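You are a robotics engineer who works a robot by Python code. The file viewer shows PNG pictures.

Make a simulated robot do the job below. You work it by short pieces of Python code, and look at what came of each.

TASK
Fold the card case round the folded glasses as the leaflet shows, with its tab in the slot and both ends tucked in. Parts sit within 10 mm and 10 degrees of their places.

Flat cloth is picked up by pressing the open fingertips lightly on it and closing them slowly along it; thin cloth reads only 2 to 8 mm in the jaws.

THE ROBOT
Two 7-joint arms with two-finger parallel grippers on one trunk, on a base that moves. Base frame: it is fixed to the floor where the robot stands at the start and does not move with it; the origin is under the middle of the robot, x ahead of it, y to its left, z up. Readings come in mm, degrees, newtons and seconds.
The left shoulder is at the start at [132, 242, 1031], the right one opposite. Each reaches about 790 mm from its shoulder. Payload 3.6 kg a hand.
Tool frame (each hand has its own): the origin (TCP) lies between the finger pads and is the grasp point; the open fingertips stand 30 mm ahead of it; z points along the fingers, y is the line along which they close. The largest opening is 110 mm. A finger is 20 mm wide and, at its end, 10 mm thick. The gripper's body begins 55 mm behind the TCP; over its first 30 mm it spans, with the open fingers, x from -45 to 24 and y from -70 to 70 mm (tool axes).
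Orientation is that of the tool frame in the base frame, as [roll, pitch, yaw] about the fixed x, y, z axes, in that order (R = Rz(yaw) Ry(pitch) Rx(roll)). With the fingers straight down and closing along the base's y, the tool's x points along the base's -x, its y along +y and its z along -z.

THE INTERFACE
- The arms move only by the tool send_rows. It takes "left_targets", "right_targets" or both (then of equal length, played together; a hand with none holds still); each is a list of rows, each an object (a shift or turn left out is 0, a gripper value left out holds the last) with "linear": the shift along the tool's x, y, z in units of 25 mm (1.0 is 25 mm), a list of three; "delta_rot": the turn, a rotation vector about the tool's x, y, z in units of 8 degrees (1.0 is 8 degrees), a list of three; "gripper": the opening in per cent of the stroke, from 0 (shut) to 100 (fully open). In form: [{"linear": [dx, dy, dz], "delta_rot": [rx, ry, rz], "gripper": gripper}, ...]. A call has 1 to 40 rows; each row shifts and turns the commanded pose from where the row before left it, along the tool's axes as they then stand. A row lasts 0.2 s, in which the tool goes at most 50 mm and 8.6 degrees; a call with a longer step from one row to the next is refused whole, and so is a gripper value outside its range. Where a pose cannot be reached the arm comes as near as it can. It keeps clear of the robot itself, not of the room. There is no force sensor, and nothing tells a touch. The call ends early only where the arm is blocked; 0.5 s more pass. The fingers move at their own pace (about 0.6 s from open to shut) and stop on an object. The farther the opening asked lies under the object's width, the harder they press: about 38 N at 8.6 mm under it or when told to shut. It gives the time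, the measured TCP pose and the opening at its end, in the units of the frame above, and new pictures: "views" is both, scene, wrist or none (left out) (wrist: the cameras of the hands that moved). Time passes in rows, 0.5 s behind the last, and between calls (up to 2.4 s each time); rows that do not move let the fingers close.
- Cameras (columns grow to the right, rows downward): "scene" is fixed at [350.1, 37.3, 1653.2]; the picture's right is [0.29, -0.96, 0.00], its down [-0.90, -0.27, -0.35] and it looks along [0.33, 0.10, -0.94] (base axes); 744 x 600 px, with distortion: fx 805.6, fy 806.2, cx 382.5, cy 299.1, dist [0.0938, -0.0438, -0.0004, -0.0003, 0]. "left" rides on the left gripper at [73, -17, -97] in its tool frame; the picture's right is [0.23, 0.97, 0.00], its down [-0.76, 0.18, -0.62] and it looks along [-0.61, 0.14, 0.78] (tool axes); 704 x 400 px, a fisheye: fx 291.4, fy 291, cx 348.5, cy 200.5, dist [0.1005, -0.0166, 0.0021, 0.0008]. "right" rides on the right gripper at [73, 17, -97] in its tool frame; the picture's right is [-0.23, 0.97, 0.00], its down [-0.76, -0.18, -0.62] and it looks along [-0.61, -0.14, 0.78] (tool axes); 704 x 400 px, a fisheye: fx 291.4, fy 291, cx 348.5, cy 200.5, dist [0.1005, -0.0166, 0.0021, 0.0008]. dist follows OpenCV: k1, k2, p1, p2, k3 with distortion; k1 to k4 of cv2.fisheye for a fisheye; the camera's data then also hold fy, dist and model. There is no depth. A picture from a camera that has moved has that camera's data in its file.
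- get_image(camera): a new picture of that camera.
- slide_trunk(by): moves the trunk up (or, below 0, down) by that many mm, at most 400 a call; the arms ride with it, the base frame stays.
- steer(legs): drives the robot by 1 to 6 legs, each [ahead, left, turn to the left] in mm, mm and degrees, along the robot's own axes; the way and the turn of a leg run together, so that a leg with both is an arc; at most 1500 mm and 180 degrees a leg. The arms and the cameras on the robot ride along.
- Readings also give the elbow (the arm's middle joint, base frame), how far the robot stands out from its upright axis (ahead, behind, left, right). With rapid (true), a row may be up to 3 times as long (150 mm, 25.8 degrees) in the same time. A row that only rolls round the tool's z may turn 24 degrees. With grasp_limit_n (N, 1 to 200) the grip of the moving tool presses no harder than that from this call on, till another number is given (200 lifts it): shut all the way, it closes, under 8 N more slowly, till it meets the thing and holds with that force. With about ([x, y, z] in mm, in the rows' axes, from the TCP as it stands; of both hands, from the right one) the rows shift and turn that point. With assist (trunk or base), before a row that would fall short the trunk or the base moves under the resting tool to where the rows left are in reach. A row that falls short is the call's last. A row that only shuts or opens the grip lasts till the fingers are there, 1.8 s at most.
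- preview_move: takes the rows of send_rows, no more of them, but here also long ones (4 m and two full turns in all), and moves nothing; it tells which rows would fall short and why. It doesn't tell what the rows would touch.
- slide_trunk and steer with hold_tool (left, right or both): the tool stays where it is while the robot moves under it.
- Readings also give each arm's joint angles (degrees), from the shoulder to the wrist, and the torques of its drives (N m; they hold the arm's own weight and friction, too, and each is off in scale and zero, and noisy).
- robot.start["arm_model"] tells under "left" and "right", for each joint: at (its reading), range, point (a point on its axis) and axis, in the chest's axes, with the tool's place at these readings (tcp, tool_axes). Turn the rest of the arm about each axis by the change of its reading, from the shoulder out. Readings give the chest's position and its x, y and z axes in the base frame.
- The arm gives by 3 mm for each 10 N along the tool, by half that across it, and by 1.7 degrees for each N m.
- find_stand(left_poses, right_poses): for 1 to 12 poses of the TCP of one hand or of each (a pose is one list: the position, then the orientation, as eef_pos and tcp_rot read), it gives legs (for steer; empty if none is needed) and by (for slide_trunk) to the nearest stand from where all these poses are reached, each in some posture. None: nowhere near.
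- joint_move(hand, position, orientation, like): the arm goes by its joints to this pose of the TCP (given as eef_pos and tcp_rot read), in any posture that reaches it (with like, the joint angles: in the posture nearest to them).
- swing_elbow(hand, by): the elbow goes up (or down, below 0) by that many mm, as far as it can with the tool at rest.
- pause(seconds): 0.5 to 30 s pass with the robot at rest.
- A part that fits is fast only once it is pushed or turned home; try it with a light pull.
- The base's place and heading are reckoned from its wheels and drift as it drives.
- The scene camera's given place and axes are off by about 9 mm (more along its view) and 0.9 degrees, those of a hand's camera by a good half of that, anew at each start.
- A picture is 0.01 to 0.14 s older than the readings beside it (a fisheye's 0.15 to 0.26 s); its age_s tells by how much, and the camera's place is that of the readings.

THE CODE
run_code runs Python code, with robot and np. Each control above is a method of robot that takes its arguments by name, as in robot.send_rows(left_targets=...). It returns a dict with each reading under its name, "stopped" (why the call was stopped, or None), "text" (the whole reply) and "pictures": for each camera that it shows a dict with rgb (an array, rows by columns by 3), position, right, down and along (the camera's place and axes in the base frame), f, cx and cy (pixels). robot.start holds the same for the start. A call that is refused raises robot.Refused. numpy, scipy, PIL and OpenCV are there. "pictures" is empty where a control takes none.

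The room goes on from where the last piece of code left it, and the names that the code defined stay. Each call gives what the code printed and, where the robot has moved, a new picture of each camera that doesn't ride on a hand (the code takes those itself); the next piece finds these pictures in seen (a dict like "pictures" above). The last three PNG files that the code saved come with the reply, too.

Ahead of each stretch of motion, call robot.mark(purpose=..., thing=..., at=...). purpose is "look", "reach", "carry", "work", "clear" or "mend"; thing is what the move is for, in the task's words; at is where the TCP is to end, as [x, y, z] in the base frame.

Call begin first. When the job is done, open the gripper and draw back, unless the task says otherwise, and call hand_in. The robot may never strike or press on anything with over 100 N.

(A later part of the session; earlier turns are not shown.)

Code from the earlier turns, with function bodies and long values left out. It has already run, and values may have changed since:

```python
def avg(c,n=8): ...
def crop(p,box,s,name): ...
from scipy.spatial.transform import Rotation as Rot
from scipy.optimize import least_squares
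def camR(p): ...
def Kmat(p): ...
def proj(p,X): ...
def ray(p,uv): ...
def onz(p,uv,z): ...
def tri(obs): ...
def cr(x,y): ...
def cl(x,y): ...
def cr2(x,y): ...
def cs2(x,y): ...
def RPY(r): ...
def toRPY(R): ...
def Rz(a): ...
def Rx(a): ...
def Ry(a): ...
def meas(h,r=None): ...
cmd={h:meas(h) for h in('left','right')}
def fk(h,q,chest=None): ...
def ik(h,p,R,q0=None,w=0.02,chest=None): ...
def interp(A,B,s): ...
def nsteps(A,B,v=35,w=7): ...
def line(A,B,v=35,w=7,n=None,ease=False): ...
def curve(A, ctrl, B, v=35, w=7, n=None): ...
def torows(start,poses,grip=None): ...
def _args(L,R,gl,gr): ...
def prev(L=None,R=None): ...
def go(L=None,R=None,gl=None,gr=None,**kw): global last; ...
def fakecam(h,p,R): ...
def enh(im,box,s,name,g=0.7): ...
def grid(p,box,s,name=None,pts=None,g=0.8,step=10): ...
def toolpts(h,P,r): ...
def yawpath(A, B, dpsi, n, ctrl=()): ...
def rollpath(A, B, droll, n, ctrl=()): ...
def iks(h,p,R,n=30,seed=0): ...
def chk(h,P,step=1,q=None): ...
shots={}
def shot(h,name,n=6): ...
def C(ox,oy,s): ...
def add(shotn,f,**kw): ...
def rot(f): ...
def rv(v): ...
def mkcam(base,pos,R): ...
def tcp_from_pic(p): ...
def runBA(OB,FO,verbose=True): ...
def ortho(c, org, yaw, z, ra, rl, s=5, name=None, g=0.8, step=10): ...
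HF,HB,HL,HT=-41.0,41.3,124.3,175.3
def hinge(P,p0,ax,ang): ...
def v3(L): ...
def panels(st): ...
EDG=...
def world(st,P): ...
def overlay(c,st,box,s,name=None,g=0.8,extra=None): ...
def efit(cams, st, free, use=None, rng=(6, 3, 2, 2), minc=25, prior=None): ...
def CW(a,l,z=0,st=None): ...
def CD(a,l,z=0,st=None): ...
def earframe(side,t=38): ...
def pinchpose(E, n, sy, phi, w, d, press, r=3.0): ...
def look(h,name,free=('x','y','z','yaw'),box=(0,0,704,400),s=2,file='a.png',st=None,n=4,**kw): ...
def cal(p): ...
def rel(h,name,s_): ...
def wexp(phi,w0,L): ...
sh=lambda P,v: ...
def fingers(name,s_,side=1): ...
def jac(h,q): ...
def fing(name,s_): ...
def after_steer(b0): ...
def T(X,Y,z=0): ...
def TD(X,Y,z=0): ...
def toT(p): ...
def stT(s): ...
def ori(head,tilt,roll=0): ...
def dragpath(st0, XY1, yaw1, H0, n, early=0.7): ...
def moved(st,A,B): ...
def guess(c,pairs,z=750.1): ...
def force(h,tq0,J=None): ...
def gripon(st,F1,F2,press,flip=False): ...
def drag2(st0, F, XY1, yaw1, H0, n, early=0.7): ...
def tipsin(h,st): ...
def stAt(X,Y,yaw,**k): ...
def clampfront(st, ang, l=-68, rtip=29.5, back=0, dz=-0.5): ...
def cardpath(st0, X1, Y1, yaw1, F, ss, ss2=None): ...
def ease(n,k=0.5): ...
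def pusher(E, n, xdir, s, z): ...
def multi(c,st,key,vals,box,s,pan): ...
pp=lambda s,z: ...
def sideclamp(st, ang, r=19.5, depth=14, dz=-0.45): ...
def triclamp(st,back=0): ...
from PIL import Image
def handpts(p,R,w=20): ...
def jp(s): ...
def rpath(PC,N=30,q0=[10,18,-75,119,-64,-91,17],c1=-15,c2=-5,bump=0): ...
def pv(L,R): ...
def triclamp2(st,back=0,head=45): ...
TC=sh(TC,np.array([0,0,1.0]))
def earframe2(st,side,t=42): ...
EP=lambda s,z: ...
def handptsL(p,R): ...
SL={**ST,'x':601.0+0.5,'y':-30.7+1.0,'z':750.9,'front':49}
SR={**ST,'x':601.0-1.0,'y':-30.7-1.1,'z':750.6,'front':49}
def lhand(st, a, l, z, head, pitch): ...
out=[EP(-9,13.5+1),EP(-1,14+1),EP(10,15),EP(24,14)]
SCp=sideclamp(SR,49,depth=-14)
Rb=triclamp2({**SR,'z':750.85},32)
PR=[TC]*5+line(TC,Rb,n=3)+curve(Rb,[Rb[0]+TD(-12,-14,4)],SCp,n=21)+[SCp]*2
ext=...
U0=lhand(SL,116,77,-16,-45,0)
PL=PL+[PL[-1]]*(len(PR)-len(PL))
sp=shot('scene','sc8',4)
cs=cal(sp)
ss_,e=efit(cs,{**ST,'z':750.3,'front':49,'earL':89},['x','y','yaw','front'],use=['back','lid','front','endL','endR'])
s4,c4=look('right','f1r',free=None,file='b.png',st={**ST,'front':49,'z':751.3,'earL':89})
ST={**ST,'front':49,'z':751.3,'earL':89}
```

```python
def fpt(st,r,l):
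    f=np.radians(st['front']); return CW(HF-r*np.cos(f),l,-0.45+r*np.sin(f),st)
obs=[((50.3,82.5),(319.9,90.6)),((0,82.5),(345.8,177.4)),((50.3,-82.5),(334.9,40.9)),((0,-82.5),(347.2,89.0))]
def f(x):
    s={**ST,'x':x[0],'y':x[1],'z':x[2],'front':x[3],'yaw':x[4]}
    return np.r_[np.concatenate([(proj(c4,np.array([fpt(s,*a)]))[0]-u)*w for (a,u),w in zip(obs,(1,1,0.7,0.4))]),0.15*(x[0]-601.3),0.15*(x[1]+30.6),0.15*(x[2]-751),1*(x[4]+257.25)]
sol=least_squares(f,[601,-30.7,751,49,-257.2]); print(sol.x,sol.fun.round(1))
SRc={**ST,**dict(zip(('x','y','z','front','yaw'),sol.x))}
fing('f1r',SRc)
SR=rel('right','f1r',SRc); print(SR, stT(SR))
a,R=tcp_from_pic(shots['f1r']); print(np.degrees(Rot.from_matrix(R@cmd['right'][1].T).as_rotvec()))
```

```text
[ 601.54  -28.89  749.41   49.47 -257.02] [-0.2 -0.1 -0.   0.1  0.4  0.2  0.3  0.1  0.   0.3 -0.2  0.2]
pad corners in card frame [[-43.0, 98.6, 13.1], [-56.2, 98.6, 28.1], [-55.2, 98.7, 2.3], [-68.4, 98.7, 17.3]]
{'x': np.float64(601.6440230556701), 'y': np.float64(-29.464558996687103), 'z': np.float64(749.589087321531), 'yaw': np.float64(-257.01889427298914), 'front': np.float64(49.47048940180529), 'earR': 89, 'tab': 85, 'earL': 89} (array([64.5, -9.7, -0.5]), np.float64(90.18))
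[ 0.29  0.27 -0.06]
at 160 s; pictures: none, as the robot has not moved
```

```python
SR['yaw']=-257.15
C2=sideclamp(SR,49.5,r=19.5,depth=13.5)
P=line(cmd['right'],C2,n=4,ease=True)+[C2]
robot.mark(purpose='reach',thing='slot flap of the card case',at=[float(v) for v in C2[0]])
go(None,P,gr=[16,13,10,8,7])
s4,c4=look('right','f2r',free=None,file='b.png',st=SRc,box=(290,30,390,220),s=6)
fing('f2r',SRc)
```

```text
right at [ 518.5 -103.   764.6] err [1.4 0.8 0.6] [ 0.2  0.2 -0.3] w 6.6 q [9.5, 16.3, -54.2, 121.7, 82.6, 67.8, 96.3] tq [3.47, -3.02, -1.55, 5.49, -0.59, -0.44, -0.15]
t 161.6 chest [172.1, -112.3, 1037.5]
pad corners in card frame [[-44.9, 70.0, 11.2], [-57.9, 70.0, 26.3], [-49.9, 70.1, 6.8], [-62.9, 70.1, 22.0]]
at 162 s; pictures: scene, b.png
```

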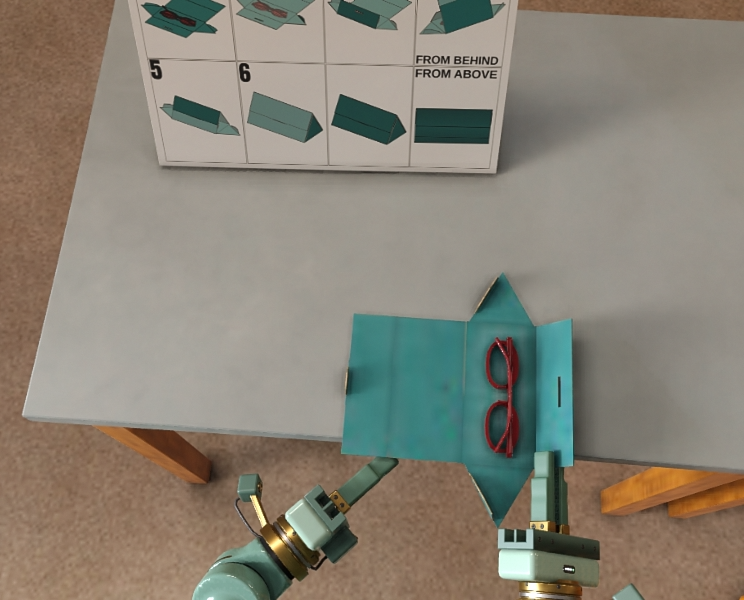

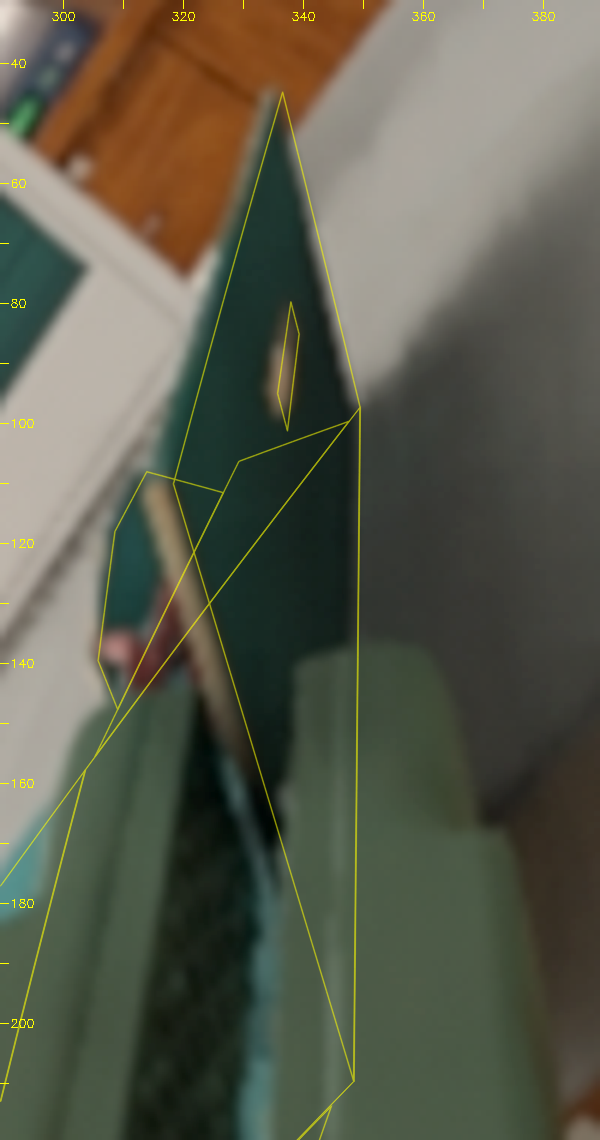

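```python
obs2=[((50.3,82.5),(314.5,109.3)),((50.3,-82.5),(333.9,43.8)),((0,-82.5),(348.2,96.8))]
def f(x):
    s={**ST,'x':x[0],'y':x[1],'z':x[2],'front':x[3],'yaw':x[4]}
    e=proj(c4,np.array([fpt(s,50.3,82.5),fpt(s,25,82.5)])); d=e[1]-e[0]; d/=np.linalg.norm(d); u=np.array([327.6,150.5])-e[0]
    return np.r_[np.concatenate([(proj(c4,np.array([fpt(s,*a)]))[0]-u_)*w for (a,u_),w in zip(obs2,(1,0.7,0.4))]),d[0]*u[1]-d[1]*u[0],0.3*(x[0]-601.3),0.3*(x[1]+30),0.3*(x[2]-750),1*(x[4]+257.25),0.5*(x[3]-49.5)]
sol=least_squares(f,[601,-30.7,751,49,-257.2]); print(sol.x,sol.fun.round(1))
S2=({**ST,**dict(zip(('x','y','z','front','yaw'),sol.x))}); fing('f2r',S2)
a,R=tcp_from_pic(shots['f2r']); print('flap pts in tool',[(R.T@(fpt(S2,r,76)-a)).round(2) for r in (0,9.5,29.5,50.3)])
print(a-cmd['right'][0])
sp=shot('scene','sc9',4); cs=cal(sp)
ss_,e=efit(cs,{**ST,'z':750.3,'front':49,'earL':89},['x','y','yaw','front'],use=['back','lid','front','endL','endR']); print(stT(ss_))
```

```text
[ 600.76  -29.12  751.07   50.   -257.  ] [-0.1 -0.1  0.7  0.3  0.1  0.  -0.1 -0.2  0.3  0.3  0.2  0.2]
pad corners in card frame [[-44.8, 69.2, 9.5], [-57.9, 69.3, 24.6], [-49.8, 69.3, 5.2], [-62.9, 69.3, 20.3]]
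flap pts in tool [array([-20.01,   0.33,  23.25]), array([-10.51,   0.2 ,  23.26]), array([ 9.48, -0.07, 23.26]), array([30.28, -0.35, 23.27])]
[-0.92 -0.02  2.07]
fit n [239] med 0.19 {'x': 601.64, 'y': -30.47, 'yaw': -257.3, 'front': 51.42}
(array([ 64.3, -10.6,   0.2]), np.float64(89.9))
at 162 s; pictures: none, as the robot has not moved
```

```python
robot.mark(purpose='reach',thing='slot flap of the card case',at=[float(v) for v in C2[0]])
go(None,[C2],gr=0,grasp_limit_n=7)
SL={**ST,'x':601.0+0.3,'y':-30.6+1.0,'z':750.9}
def fpoints(w,sides=(-1,1)):
    prof=[(0,30),(3,30),(6,30),(8.8,28.8),(10,26),(10,20),(10,12),(10,5),(17,5),(17,-20),(0,20),(0,5),(0,-20)]
    return np.array([[x,s*(w/2+y),z] for s in sides for y,z in prof for x in np.linspace(-10,10,11)])
def toC(P,st): return (np.asarray(P)-[st['x'],st['y'],st['z']])@Rz(st['yaw'])
def backpose(th,rc,l,h,ph,w,sides=(-1,1)):
    t=np.radians(th); rb=np.array([np.cos(t),0,np.sin(t)]); m=np.array([np.sin(t),0,-np.cos(t)]); H=np.array([HB,0,-0.45])
    c=H+rb*rc+m*15; c[1]=l
    p,R=lhand(SL,*c,h,ph); Q=toC(p+fpoints(w,sides)@R.T,SL); ok=Q[:,1]<=82.5
    d=(Q[ok]-H)@m; k=d.argmin(); c=c-m*(d[k]-0.45)
    return lhand(SL,*c,h,ph),(Q[ok][k]-H)@rb,Q[ok][k][1]
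TH=[0,4,10,17,25,33,41,49,57,65,72,79,86,92,97,102,106,110,113,116,118,119]
PLb=[];GL=[]
for th in TH:
    h=np.interp(th,[0,45,93,119],[-45,-45,-68,-90]); l=np.interp(th,[0,25,60,93,119],[77,77,71,62,45])
    ph=max(0,th-93); w=np.interp(th,[0,95,119],[0,0,82]); rc=np.interp(th,[0,60,93,119],[73,68,62,86])
    P,rr,ll=backpose(th,rc,l,h,ph,w); PLb.append(P); GL.append(w)
    Hh=handptsL(*P); print(th,'tip',toC(Hh[0],SL).round(1),'contact r,l',round(rr,1),round(ll,1),'low',toT(Hh[2:6][Hh[2:6,2].argmin()]).round(),'bodyXmax',max(toT(q)[0] for q in Hh[2:6]).round(),'cam',toT(Hh[1]).round())
print(pv(PLb,None)); chk('left',PLb,4)
```

```text
right at [ 518.2 -103.   764.7] err [1.1 0.8 0.7] [ 0.2  0.2 -0.3] w 1.0 q [9.5, 16.3, -54.2, 121.8, 82.6, 67.8, 96.2] tq [2.83, -2.47, -1.53, 5.78, -0.59, -0.45, -0.18]
t 162.3 chest [172.1, -112.3, 1037.5]
0 tip [114.3  77.  -10.9] contact r,l 74.4 81.2 low [-116.  143.  -80.] bodyXmax -67.0 cam [-52. 246. -27.]
4 tip [114.5  77.   -5.7] contact r,l 74.8 81.2 low [-116.  143.  -75.] bodyXmax -67.0 cam [-52. 246. -22.]
10 tip [114.1  77.    2.2] contact r,l 75.3 81.2 low [-116.  143.  -67.] bodyXmax -67.0 cam [-52. 245. -14.]
17 tip [112.6  77.   11.1] contact r,l 70.9 82.1 low [-116.  141.  -58.] bodyXmax -67.0 cam [-52. 244.  -5.]
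25 tip [109.7  77.   20.6] contact r,l 71.6 82.1 low [-116.  138.  -49.] bodyXmax -67.0 cam [-52. 241.   4.]
33 tip [105.9  75.6  29. ] contact r,l 71.0 82.1 low [-114.  135.  -40.] bodyXmax -66.0 cam [-50. 237.  13.]
41 tip [101.1  74.3  36.8] contact r,l 70.7 82.2 low [-113.  130.  -32.] bodyXmax -64.0 cam [-49. 233.  21.]
49 tip [94.6 72.9 44.5] contact r,l 71.7 81.0 low [-110.  127.  -25.] bodyXmax -60.0 cam [-43. 227.  28.]
57 tip [86.7 71.5 51.5] contact r,l 72.7 80.0 low [-106.  125.  -18.] bodyXmax -53.0 cam [-32. 221.  35.]
65 tip [77.4 69.6 56.7] contact r,l 73.0 78.5 low [-100.  123.  -12.] bodyXmax -44.0 cam [-20. 213.  41.]
72 tip [68.6 67.7 59.9] contact r,l 69.9 76.2 low [-95. 119.  -9.] bodyXmax -37.0 cam [-10. 205.  44.]
79 tip [59.8 65.8 61.7] contact r,l 69.5 74.6 low [-90. 116.  -7.] bodyXmax -29.0 cam [  1. 196.  46.]
86 tip [50.8 63.9 62.3] contact r,l 69.0 72.9 low [-84. 112.  -7.] bodyXmax -21.0 cam [ 11. 187.  46.]
92 tip [43.6 62.3 61.9] contact r,l 56.3 71.5 low [-78. 109.  -7.] bodyXmax -15.0 cam [ 20. 179.  46.]
97 tip [37.4 59.4 65.3] contact r,l 56.7 69.1 low [-72. 112.   3.] bodyXmax -3.0 cam [ 33. 172.  58.]
102 tip [30.5 56.1 69.1] contact r,l 52.9 66.5 low [-63. 116.  16.] bodyXmax 9.0 cam [ 46. 163.  73.]
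106 tip [24.4 53.5 71.7] contact r,l 49.8 64.4 low [-55. 117.  27.] bodyXmax 18.0 cam [ 58. 154.  85.]
110 tip [17.9 50.9 73.7] contact r,l 46.6 62.0 low [-47. 117.  37.] bodyXmax 27.0 cam [ 68. 143.  95.]
113 tip [12.8 48.9 74.9] contact r,l 44.1 60.0 low [-40. 116.  44.] bodyXmax 33.0 cam [ 76. 134. 103.]
116 tip [ 7.6 47.  75.7] contact r,l 41.6 57.7 low [-33. 115.  51.] bodyXmax 38.0 cam [ 84. 125. 110.]
118 tip [ 4.  45.7 76.1] contact r,l 39.9 55.9 low [-29. 114.  56.] bodyXmax 41.0 cam [ 89. 118. 115.]
119 tip [ 2.2 45.  76.2] contact r,l 39.1 55.0 low [-26. 113.  58.] bodyXmax 43.0 cam [ 92. 114. 117.]
every row is in reach
[  -6.   10.   -4.  121.  101.  -43. -159.] 0.0 0.0
[  -6.   10.   -4.  127.   92.  -43. -148.] 0.0 0.0
[   0.   12.   -7.  129.   88.  -48. -136.] 0.0 0.0
[  13.   17.  -13.  123.   99.  -56. -134.] 0.0 0.0
[  32.   24.  -23.  117.  103.  -70. -116.] 0.0 0.0
[  49.   24.  -32.  110.  108.  -83. -107.] 0.0 0.0
[  50.   24.  -33.  110.  109.  -84. -106.] 0.0 0.0
at 162 s; pictures: scene
```

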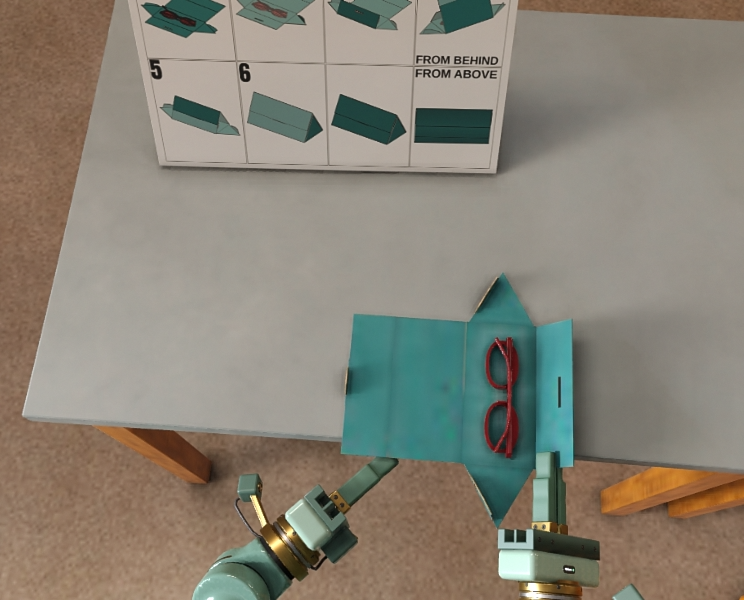

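```python
SRz={**SR,'z':SR['z']+0.0}
angs=49.5+(121-49.5)*ease(12,0.4)
P=[sideclamp(SRz,a_,r=19.5+0.5*min(1,(a_-49.5)/40),depth=13.5) for a_ in angs]; P+=[P[-1]]*2
robot.mark(purpose='work',thing='slot flap of the card case',at=[float(v) for v in P[-1][0]])
go(None,P,gr=0,grasp_limit_n=38)
C3=P[-1]
sp=shot('scene','sc10',4); cs=cal(sp)
ss_,e=efit(cs,{**ST,'z':750.3,'front':121},['x','y','yaw'],use=['back','lid','endL','endR']); print(stT(ss_))
s4,c4=look('right','f3r',free=None,file='b.png',st={**S2,'front':121},box=(150,0,500,330),s=3)
fing('f3r',S2)
```

```text
right at [514.7 -79.5 768.3] err [2.7 1.9 2. ] [ 0.5 -0.   0.1] w 1.0 q [7.1, 9.7, -52.2, 119.0, 81.0, 62.7, 24.4] tq [3.38, -3.5, -2.3, 5.49, -0.44, -0.46, -0.12]
t 165.2 chest [172.1, -112.3, 1037.5]
fit n [196] med 0.15 {'x': 602.76, 'y': -27.85, 'yaw': -257.39}
(array([66. , -8.3,  0.2]), np.float64(89.81))
pad corners in card frame [[-34.8, 66.3, 7.8], [-24.7, 66.3, 25.1], [-35.7, 66.3, 8.3], [-25.5, 66.3, 25.6]]
at 165 s; pictures: scene, b.png
```

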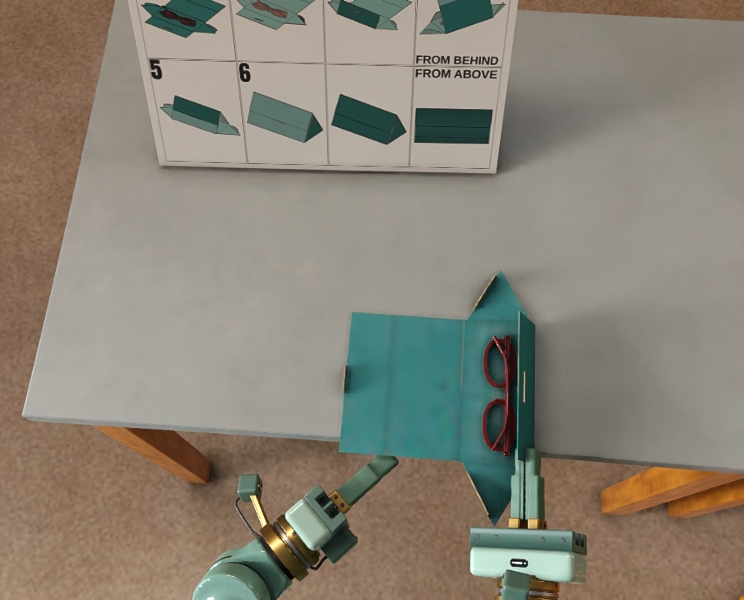

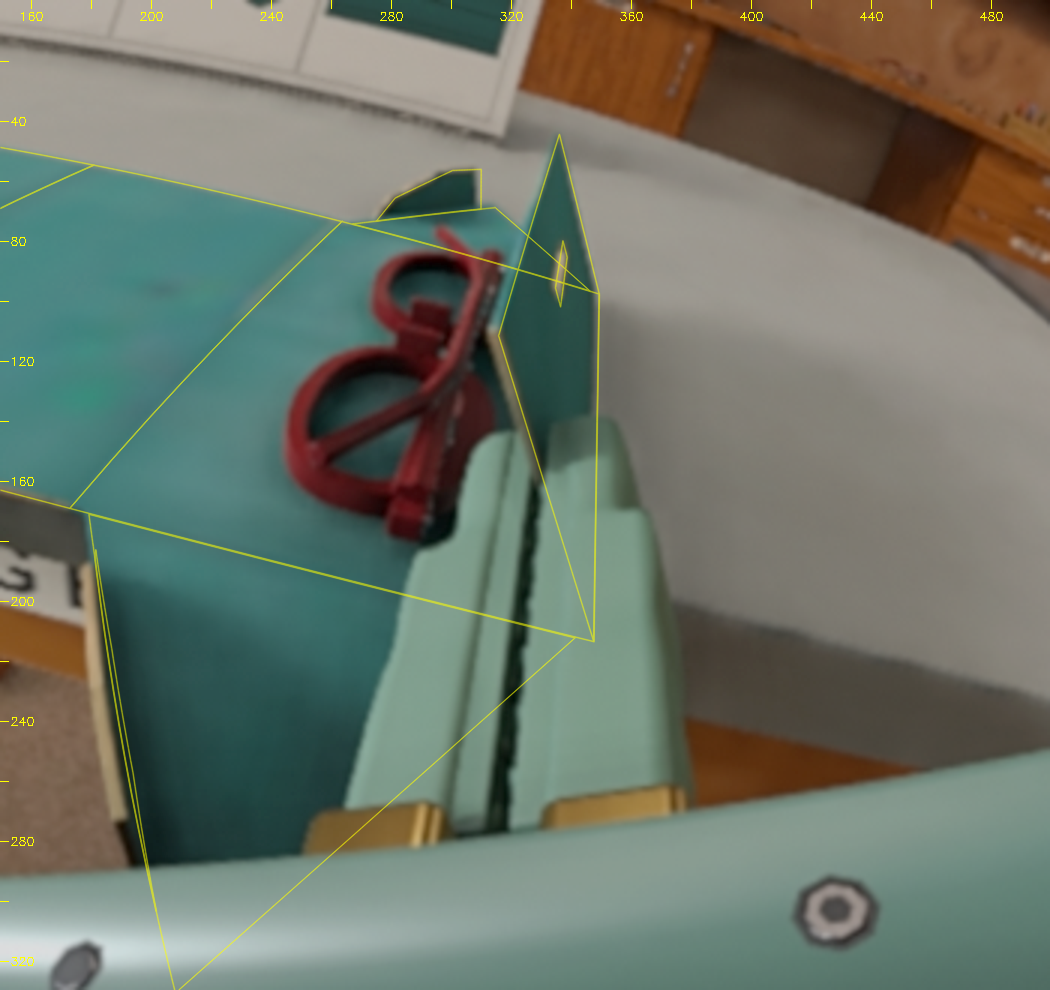

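```python
S3,e=efit(c4,{**S2,'front':121},['x','y','z','yaw'],use=['back','lid','endR','earR']); fing('f3r',S3)
SL={**ST,'x':601.3+1.15,'y':-29.6+2.6,'z':750.9,'yaw':-257.3,'front':121}
TH=[0,4,10,17,25,33,41,49,57,65,72,79,86,92,97,102,106,110,113,116,118,119]
PLb=[];GL=[]
for th in TH:
    h=np.interp(th,[0,45,93,119],[-45,-45,-63,-90]); l=np.interp(th,[0,25,60,93,119],[78.3,78,72,63,45])
    ph=max(0,th-93); w=np.interp(th,[0,95,119],[0,0,80]); rc=np.interp(th,[0,60,93,119],[72,68,65,88])
    P,rr,ll=backpose(th,rc,l,h,ph,w); PLb.append(P); GL.append(w)
print(toC(PLb[-1][0]+30*PLb[-1][1][:,2],SL),rr)
PLb+= [PLb[-1]]*2; GL+=[GL[-1]]*2
k=9
robot.mark(purpose='work',thing='back panel of the card case',at=[float(v) for v in PLb[-1][0]])
go(PLb[:k],None,gl=GL[:k])
s4,c4=look('right','g1r',free=None,file='b.png',st={**S3,'back':57},box=(0,0,500,330),s=2.5)
```

```text
fit n [135] med 0.13 {'x': 602.21, 'y': -30.15, 'z': 750.87, 'yaw': -256.33}
pad corners in card frame [[-32.7, 67.9, 8.0], [-22.5, 67.7, 25.3], [-33.6, 67.9, 8.5], [-23.4, 67.7, 25.8]]
[ 1.14 45.   77.9 ] 42.063041401289595
left at [485.4  59.6 801.6] err [-3.2 -0.1 -0.6] [-0.  -0.   0.2] w 0.0 q [-0.4, 13.0, -7.5, 130.0, 86.8, -45.6, -136.6] tq [4.43, 0.55, 0.62, 6.46, 0.62, 0.81, 0.06]
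t 167.5 chest [170.0, -111.5, 1037.0]
at 167 s; pictures: scene, b.png
```

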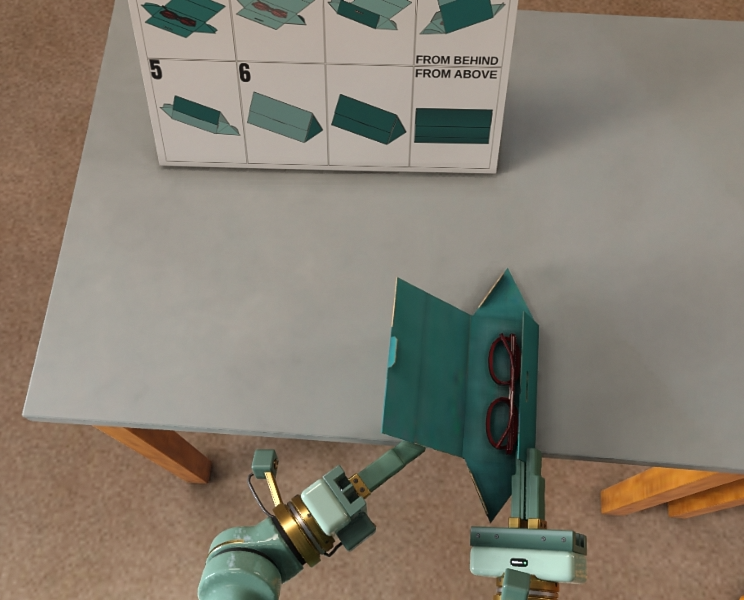

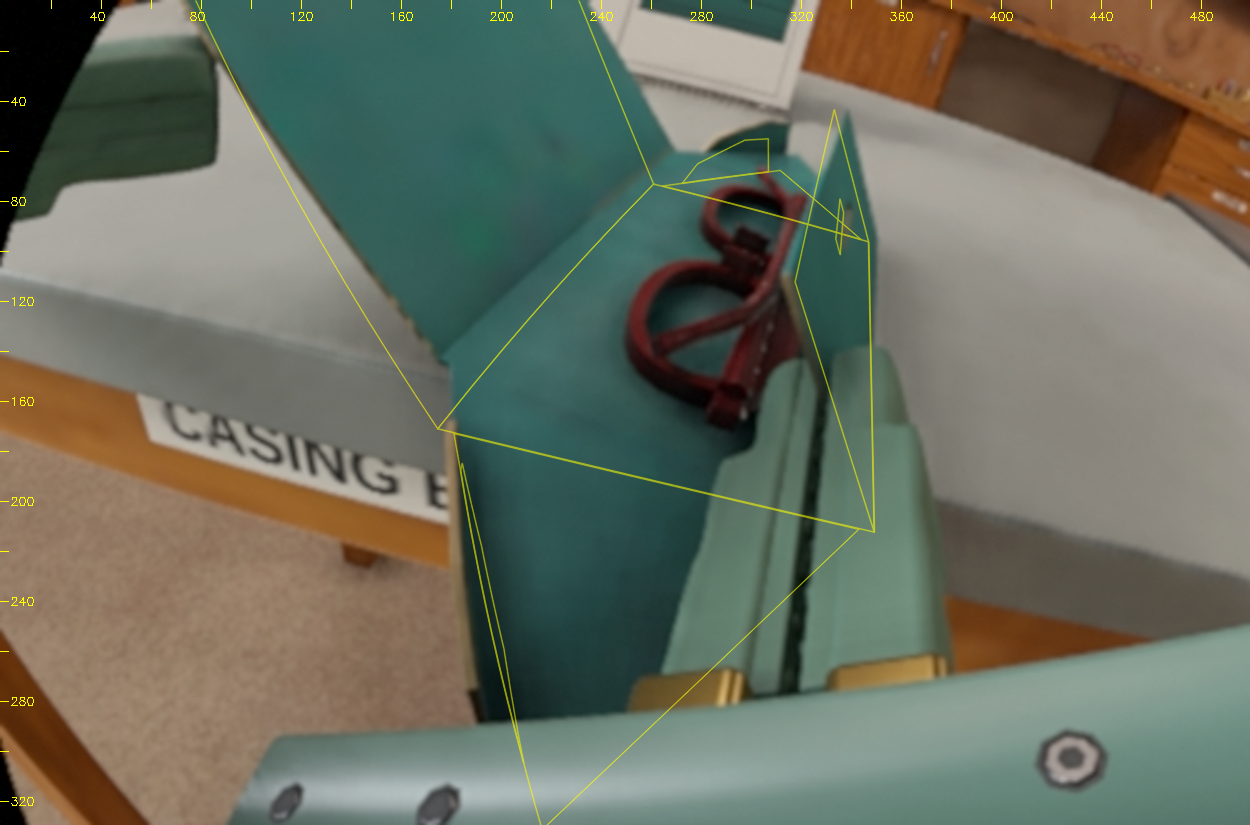

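```python
sp=shot('scene','sc11',4); cs=cal(sp)
def hstate(S,x):
    # card state from a shift of the front crease's near end, yaw, roll and a floor lift about that crease
    s={**S,'yaw':S['yaw']+x[3],'pitch':-x[4],'roll':x[5],'back':x[6],'front':x[7],'lid':x[8] if len(x)>8 else 0}
    p0=CW(HF,75,0,S)+np.array(x[:3]); s.update(x=0,y=0,z=0); o=p0-CW(HF,75,0,s); s.update(x=o[0],y=o[1],z=o[2]); return s
def pfit(S,obs,x0,pri):
    def f(x):
        s=hstate(S,x); pn=panels(s)
        return np.r_[np.concatenate([(proj(c,world(s,pn[k][i:i+1]))[0]-u)*w for c,k,i,u,w in obs]),(np.array(x)-x0)*pri]
    r=least_squares(f,x0); print(r.x.round(1),r.fun.round(1)); return hstate(S,r.x)
crop(sp,(370,255,560,535),4,'a.png')
g=grid(c4,(60,0,380,220),4); Image.fromarray(g).save('b.png')
```

```text
at 167 s; pictures: a.png, b.png
```

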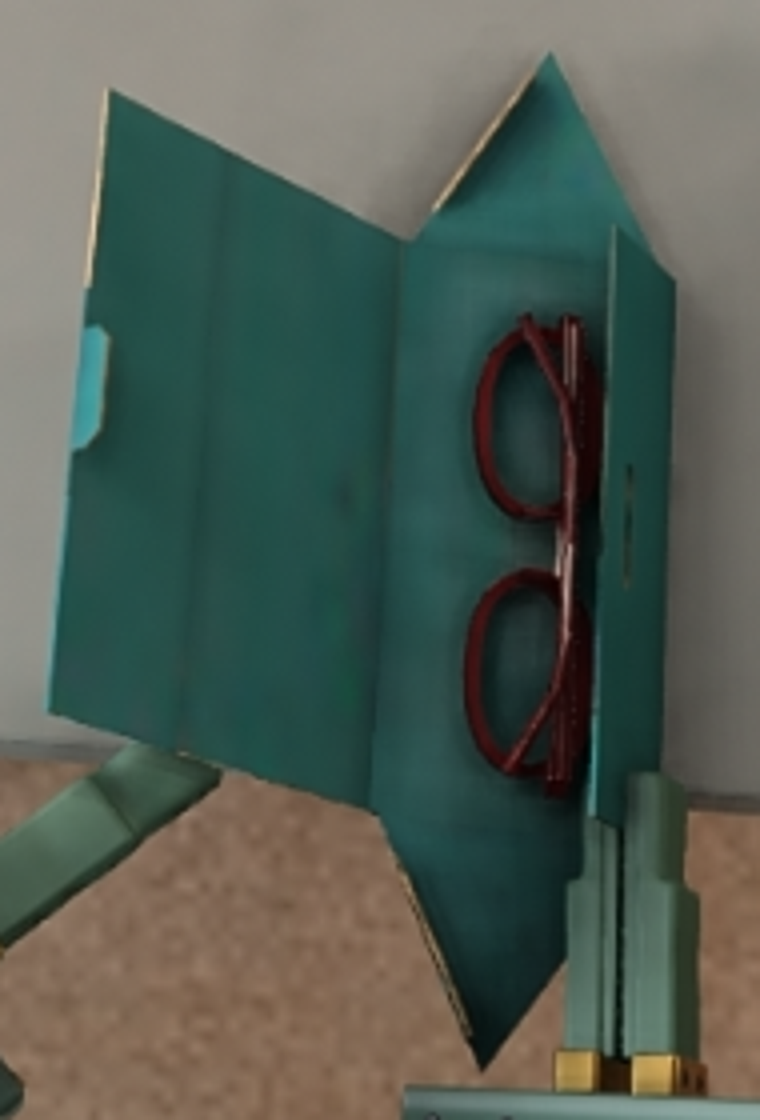

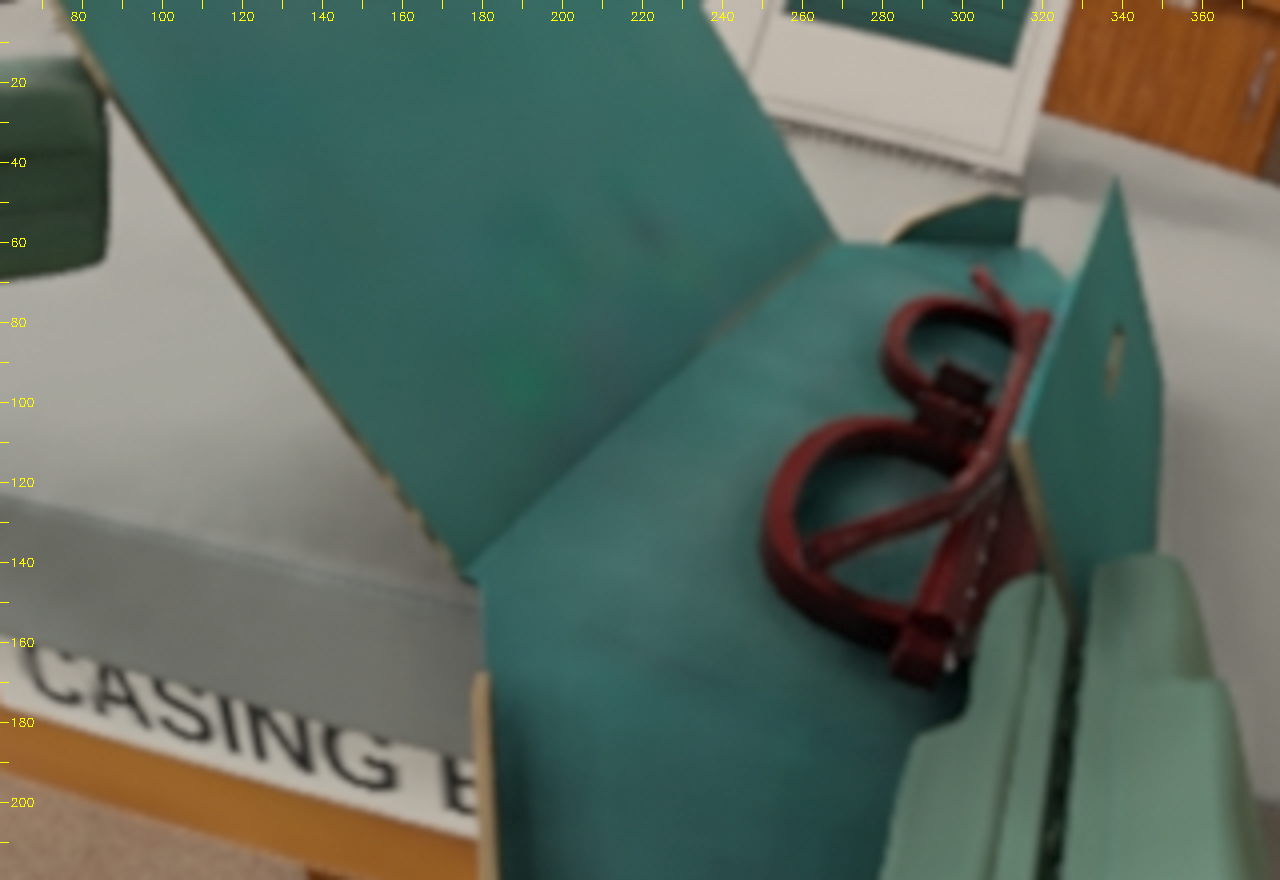

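```python
def sc(u,v,o=(370,255),s=4): return np.array([o[0]+u/s-.5,o[1]+v/s-.5])
A_=np.array
obsS=[(cs,'lid',1,sc(50,711),1),(cs,'lid',4,sc(109,89),1),(cs,'endR',1,sc(550,52),1),(cs,'endL',1,sc(483,1070),.5),(cs,'front',2,sc(614,225),1),(cs,'front',3,sc(676,283),1),(cs,'back',3,sc(403,240),1),(cs,'back',0,sc(370,810),1)]
obsR=[(c4,'back',0,A_([175,143]),1),(c4,'back',3,A_([269,58.5]),1),(c4,'front',2,A_([337.7,42.5]),1),(c4,'front',3,A_([349.5,94.5]),1),(c4,'front',1,A_([313.5,108.7]),1)]
x0=np.array([0,0,0,0,8,0,50,129,0.]); pri=np.array([.3,.3,.3,.05,.01,.05,.01,.01,.1])
s=pfit({**S3,'x':602.76,'y':-27.85,'z':750.3,'yaw':-257.39},obsS,x0,pri)
s=pfit(S3,obsR,x0,pri)
s6=pfit(S3,obsS+obsR,x0,pri); print(s6)
overlay(c4,s6,(0,0,500,330),2.5,'b.png')
print(toC(meas('left')[0]+30*meas('left')[1][:,2],SL))
```

```text
[  0.6  -0.3  -2.1  -1.4   8.7  -0.4  40.1 128.8  -0. ] [-0.5 -0.1  0.4 -0.3  0.2 -0.2  2.2  1.3  0.   0.1 -0.3 -0.5 -0.   0.2 -1.  -0.1  0.2 -0.1 -0.6 -0.1  0.  -0.  -0.1 -0.  -0. ]
[  1.3   2.4  -0.3  -1.7   8.6  -0.6  50.  128.9   0. ] [ 0.  -0.1 -0.4  0.1 -0.2 -0.5  0.6  0.5  0.1  0.1  0.4  0.7 -0.1 -0.1  0.  -0.   0.  -0.   0. ]
[  0.4   2.5  -0.2  -2.    8.7  -0.5  40.1 128.7  -0. ] [ 0.2  0.8 -0.2 -0.2 -0.3 -1.   2.9  1.3  0.1 -0.7 -0.3 -1.4 -0.2 -0.2 -0.1  0.  -1.  -0.3  0.1  0.6  0.6  0.1  1.2  1.2 -0.3  0.   0.1  0.7 -0.  -0.1  0.
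 -0.  -0.1 -0.  -0. ]
{'x': np.float64(604.7579535974667), 'y': np.float64(-30.51608981897307), 'z': np.float64(757.5105227714797), 'yaw': np.float64(-258.3712932153746), 'front': np.float64(128.6634283838853), 'earR': 89, 'tab': 85, 'earL': 89, 'pitch': np.float64(-8.669749022266538), 'roll': np.float64(-0.46992473987569683), 'back': np.float64(40.09301605595017), 'lid': np.float64(-0.03422137049343351)}
[87.47 75.58 50.7 ]
at 167 s; pictures: b.png
```

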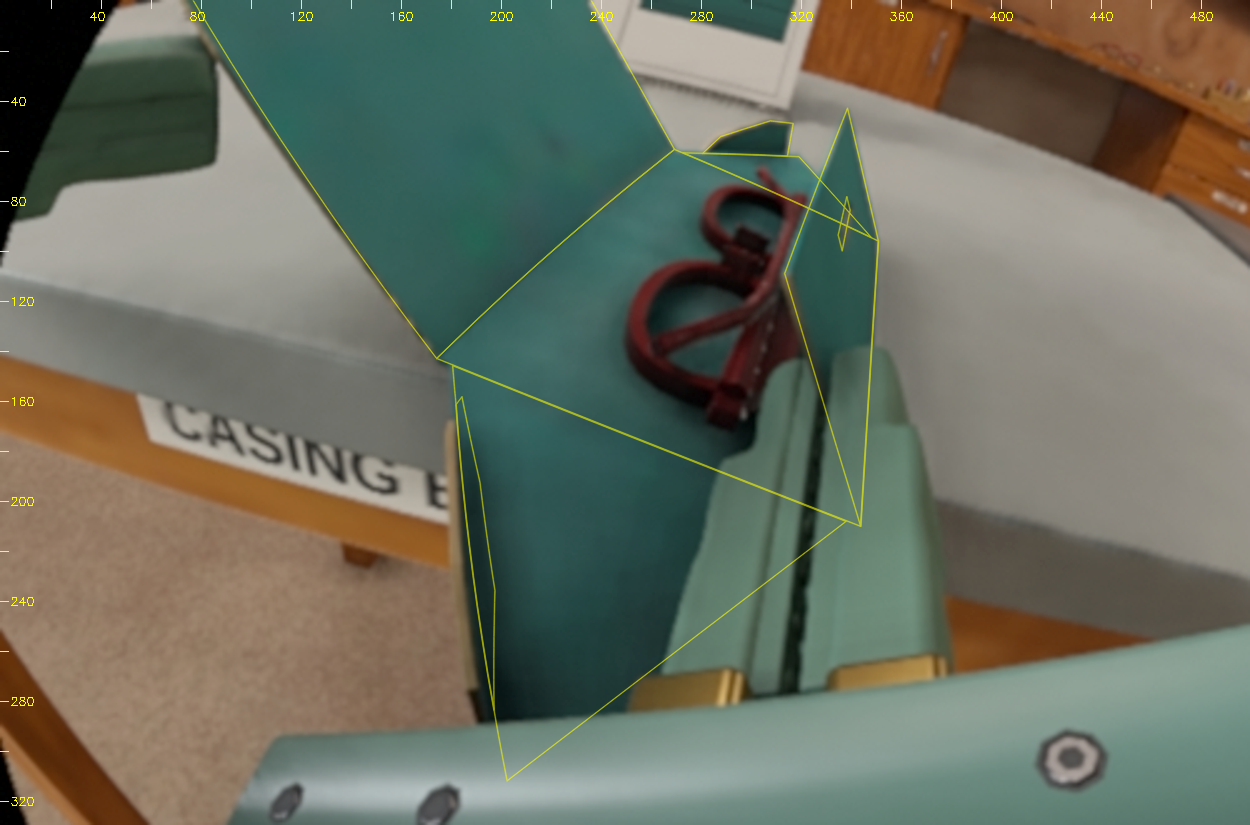

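```python
SL={**SL,'x':SL['x']+2.0}   # the left hand lags ~3 mm in x here
TH2=[63,70,77,84,91,97,102,106,110,113,116,118,119]
PLc=[];GLc=[]
for th in TH2:
    h=np.interp(th,[57,93,119],[-49.5,-65,-90]); l=np.interp(th,[57,93,119],[73.5,70,65])
    ph=max(0,th-93); w=np.interp(th,[0,95,119],[0,0,80]); rc=np.interp(th,[57,93,119],[69,67,88])
    P,rr,ll=backpose(th,rc,l,h,ph,w); PLc.append(P); GLc.append(w)
    Hh=handptsL(*P); print(th,'tip',toC(Hh[0],SL).round(1),'contact r,l',round(rr,1),round(ll,1),'low',toT(Hh[2:6][Hh[2:6,2].argmin()]).round(),'bodyXmax',max(toT(q)[0] for q in Hh[2:6]).round())
robot.mark(purpose='work',thing='back panel of the card case',at=[float(v) for v in PLc[-1][0]])
k=6
go(PLc[:k],None,gl=GLc[:k])
s4,c4=look('right','g2r',free=None,file='b.png',st={**S3,'back':97},box=(0,0,500,330),s=2.5)
```

```text
63 tip [80.6 72.9 56.6] contact r,l 74.1 81.5 low [-102.  124.  -13.] bodyXmax -47.0
70 tip [72.1 72.2 61. ] contact r,l 74.9 81.1 low [-98. 121.  -8.] bodyXmax -42.0
77 tip [63.3 71.6 64.1] contact r,l 72.5 80.0 low [-95. 117.  -5.] bodyXmax -36.0
84 tip [54.2 70.9 66.1] contact r,l 73.0 79.6 low [-91. 112.  -3.] bodyXmax -30.0
91 tip [45.  70.2 66.7] contact r,l 61.2 79.2 low [-86. 108.  -2.] bodyXmax -24.0
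97 tip [37.3 69.2 69.8] contact r,l 61.4 78.8 low [-81. 111.   8.] bodyXmax -13.0
102 tip [30.  68.3 73.1] contact r,l 57.2 78.6 low [-74. 115.  20.] bodyXmax -2.0
106 tip [23.7 67.5 75.1] contact r,l 53.8 78.4 low [-68. 117.  30.] bodyXmax 6.0
110 tip [17.1 66.7 76.6] contact r,l 50.3 78.0 low [-61. 117.  40.] bodyXmax 14.0
113 tip [11.9 66.2 77.4] contact r,l 47.6 77.3 low [-55. 117.  47.] bodyXmax 19.0
116 tip [ 6.5 65.6 77.8] contact r,l 44.9 76.4 low [-48. 116.  53.] bodyXmax 23.0
118 tip [ 2.9 65.2 77.9] contact r,l 43.0 75.5 low [-44. 115.  58.] bodyXmax 26.0
119 tip [ 1.1 65.  77.9] contact r,l 42.1 67.0 low [-42. 114.  60.] bodyXmax 27.0
left at [511.4  18.9 822.2] err [-0.6 -0.1 -0.6] [0.  0.1 0. ] w 6.0 q [18.2, 20.9, -16.9, 123.3, 97.3, -58.0, -126.0] tq [6.38, 0.7, 1.96, 6.43, 0.64, 0.88, 0.0]
t 169.2 chest [170.1, -111.4, 1037.1]
at 169 s; pictures: scene, b.png
```

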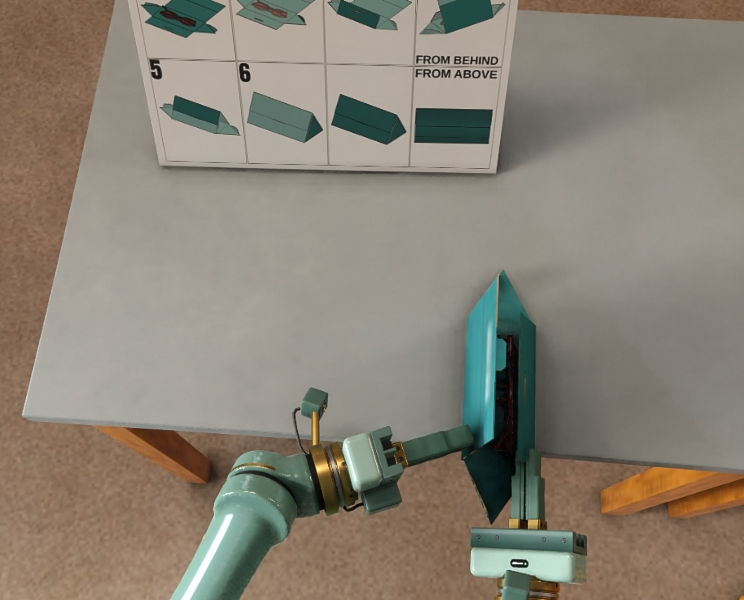

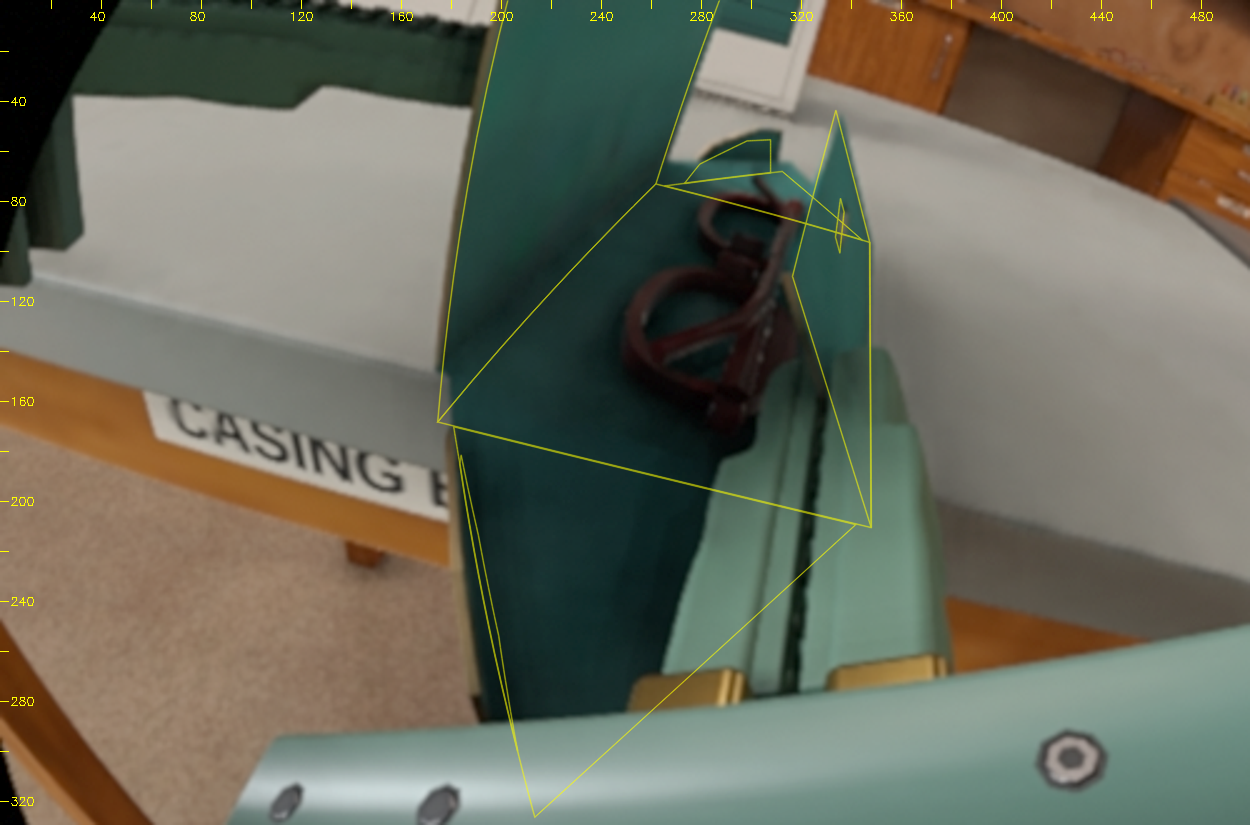

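```python
robot.mark(purpose='work',thing='back panel of the card case',at=[float(v) for v in PLc[-1][0]])
go(PLc[k:]+[PLc[-1]],None,gl=GLc[k:]+[GLc[-1]])
s4,c4=look('right','g3r',free=None,file='b.png',st={**S3,'back':119},box=(100,0,450,260),s=3.5)
s5,c5=look('left','g3l',free=None,file='a.png',st={**S3,'back':119})
fing('g3l',S3)
```

```text
left at [534.5 -14.3 841. ] err [-0.4 -0.4 -1. ] [-0.1 -0.1  0.4] w 79.4 q [49.7, 26.8, -35.3, 113.9, 107.8, -80.8, -105.0] tq [11.15, -0.42, 3.86, 4.8, 0.55, 1.11, 0.07]
t 171.1 chest [170.2, -111.4, 1037.1]
pad corners in card frame [[21.7, 72.3, 41.2], [21.5, 52.3, 41.2], [-13.0, 72.8, 112.6], [-13.3, 52.8, 112.6]]
at 171 s; pictures: scene, b.png, a.png
```

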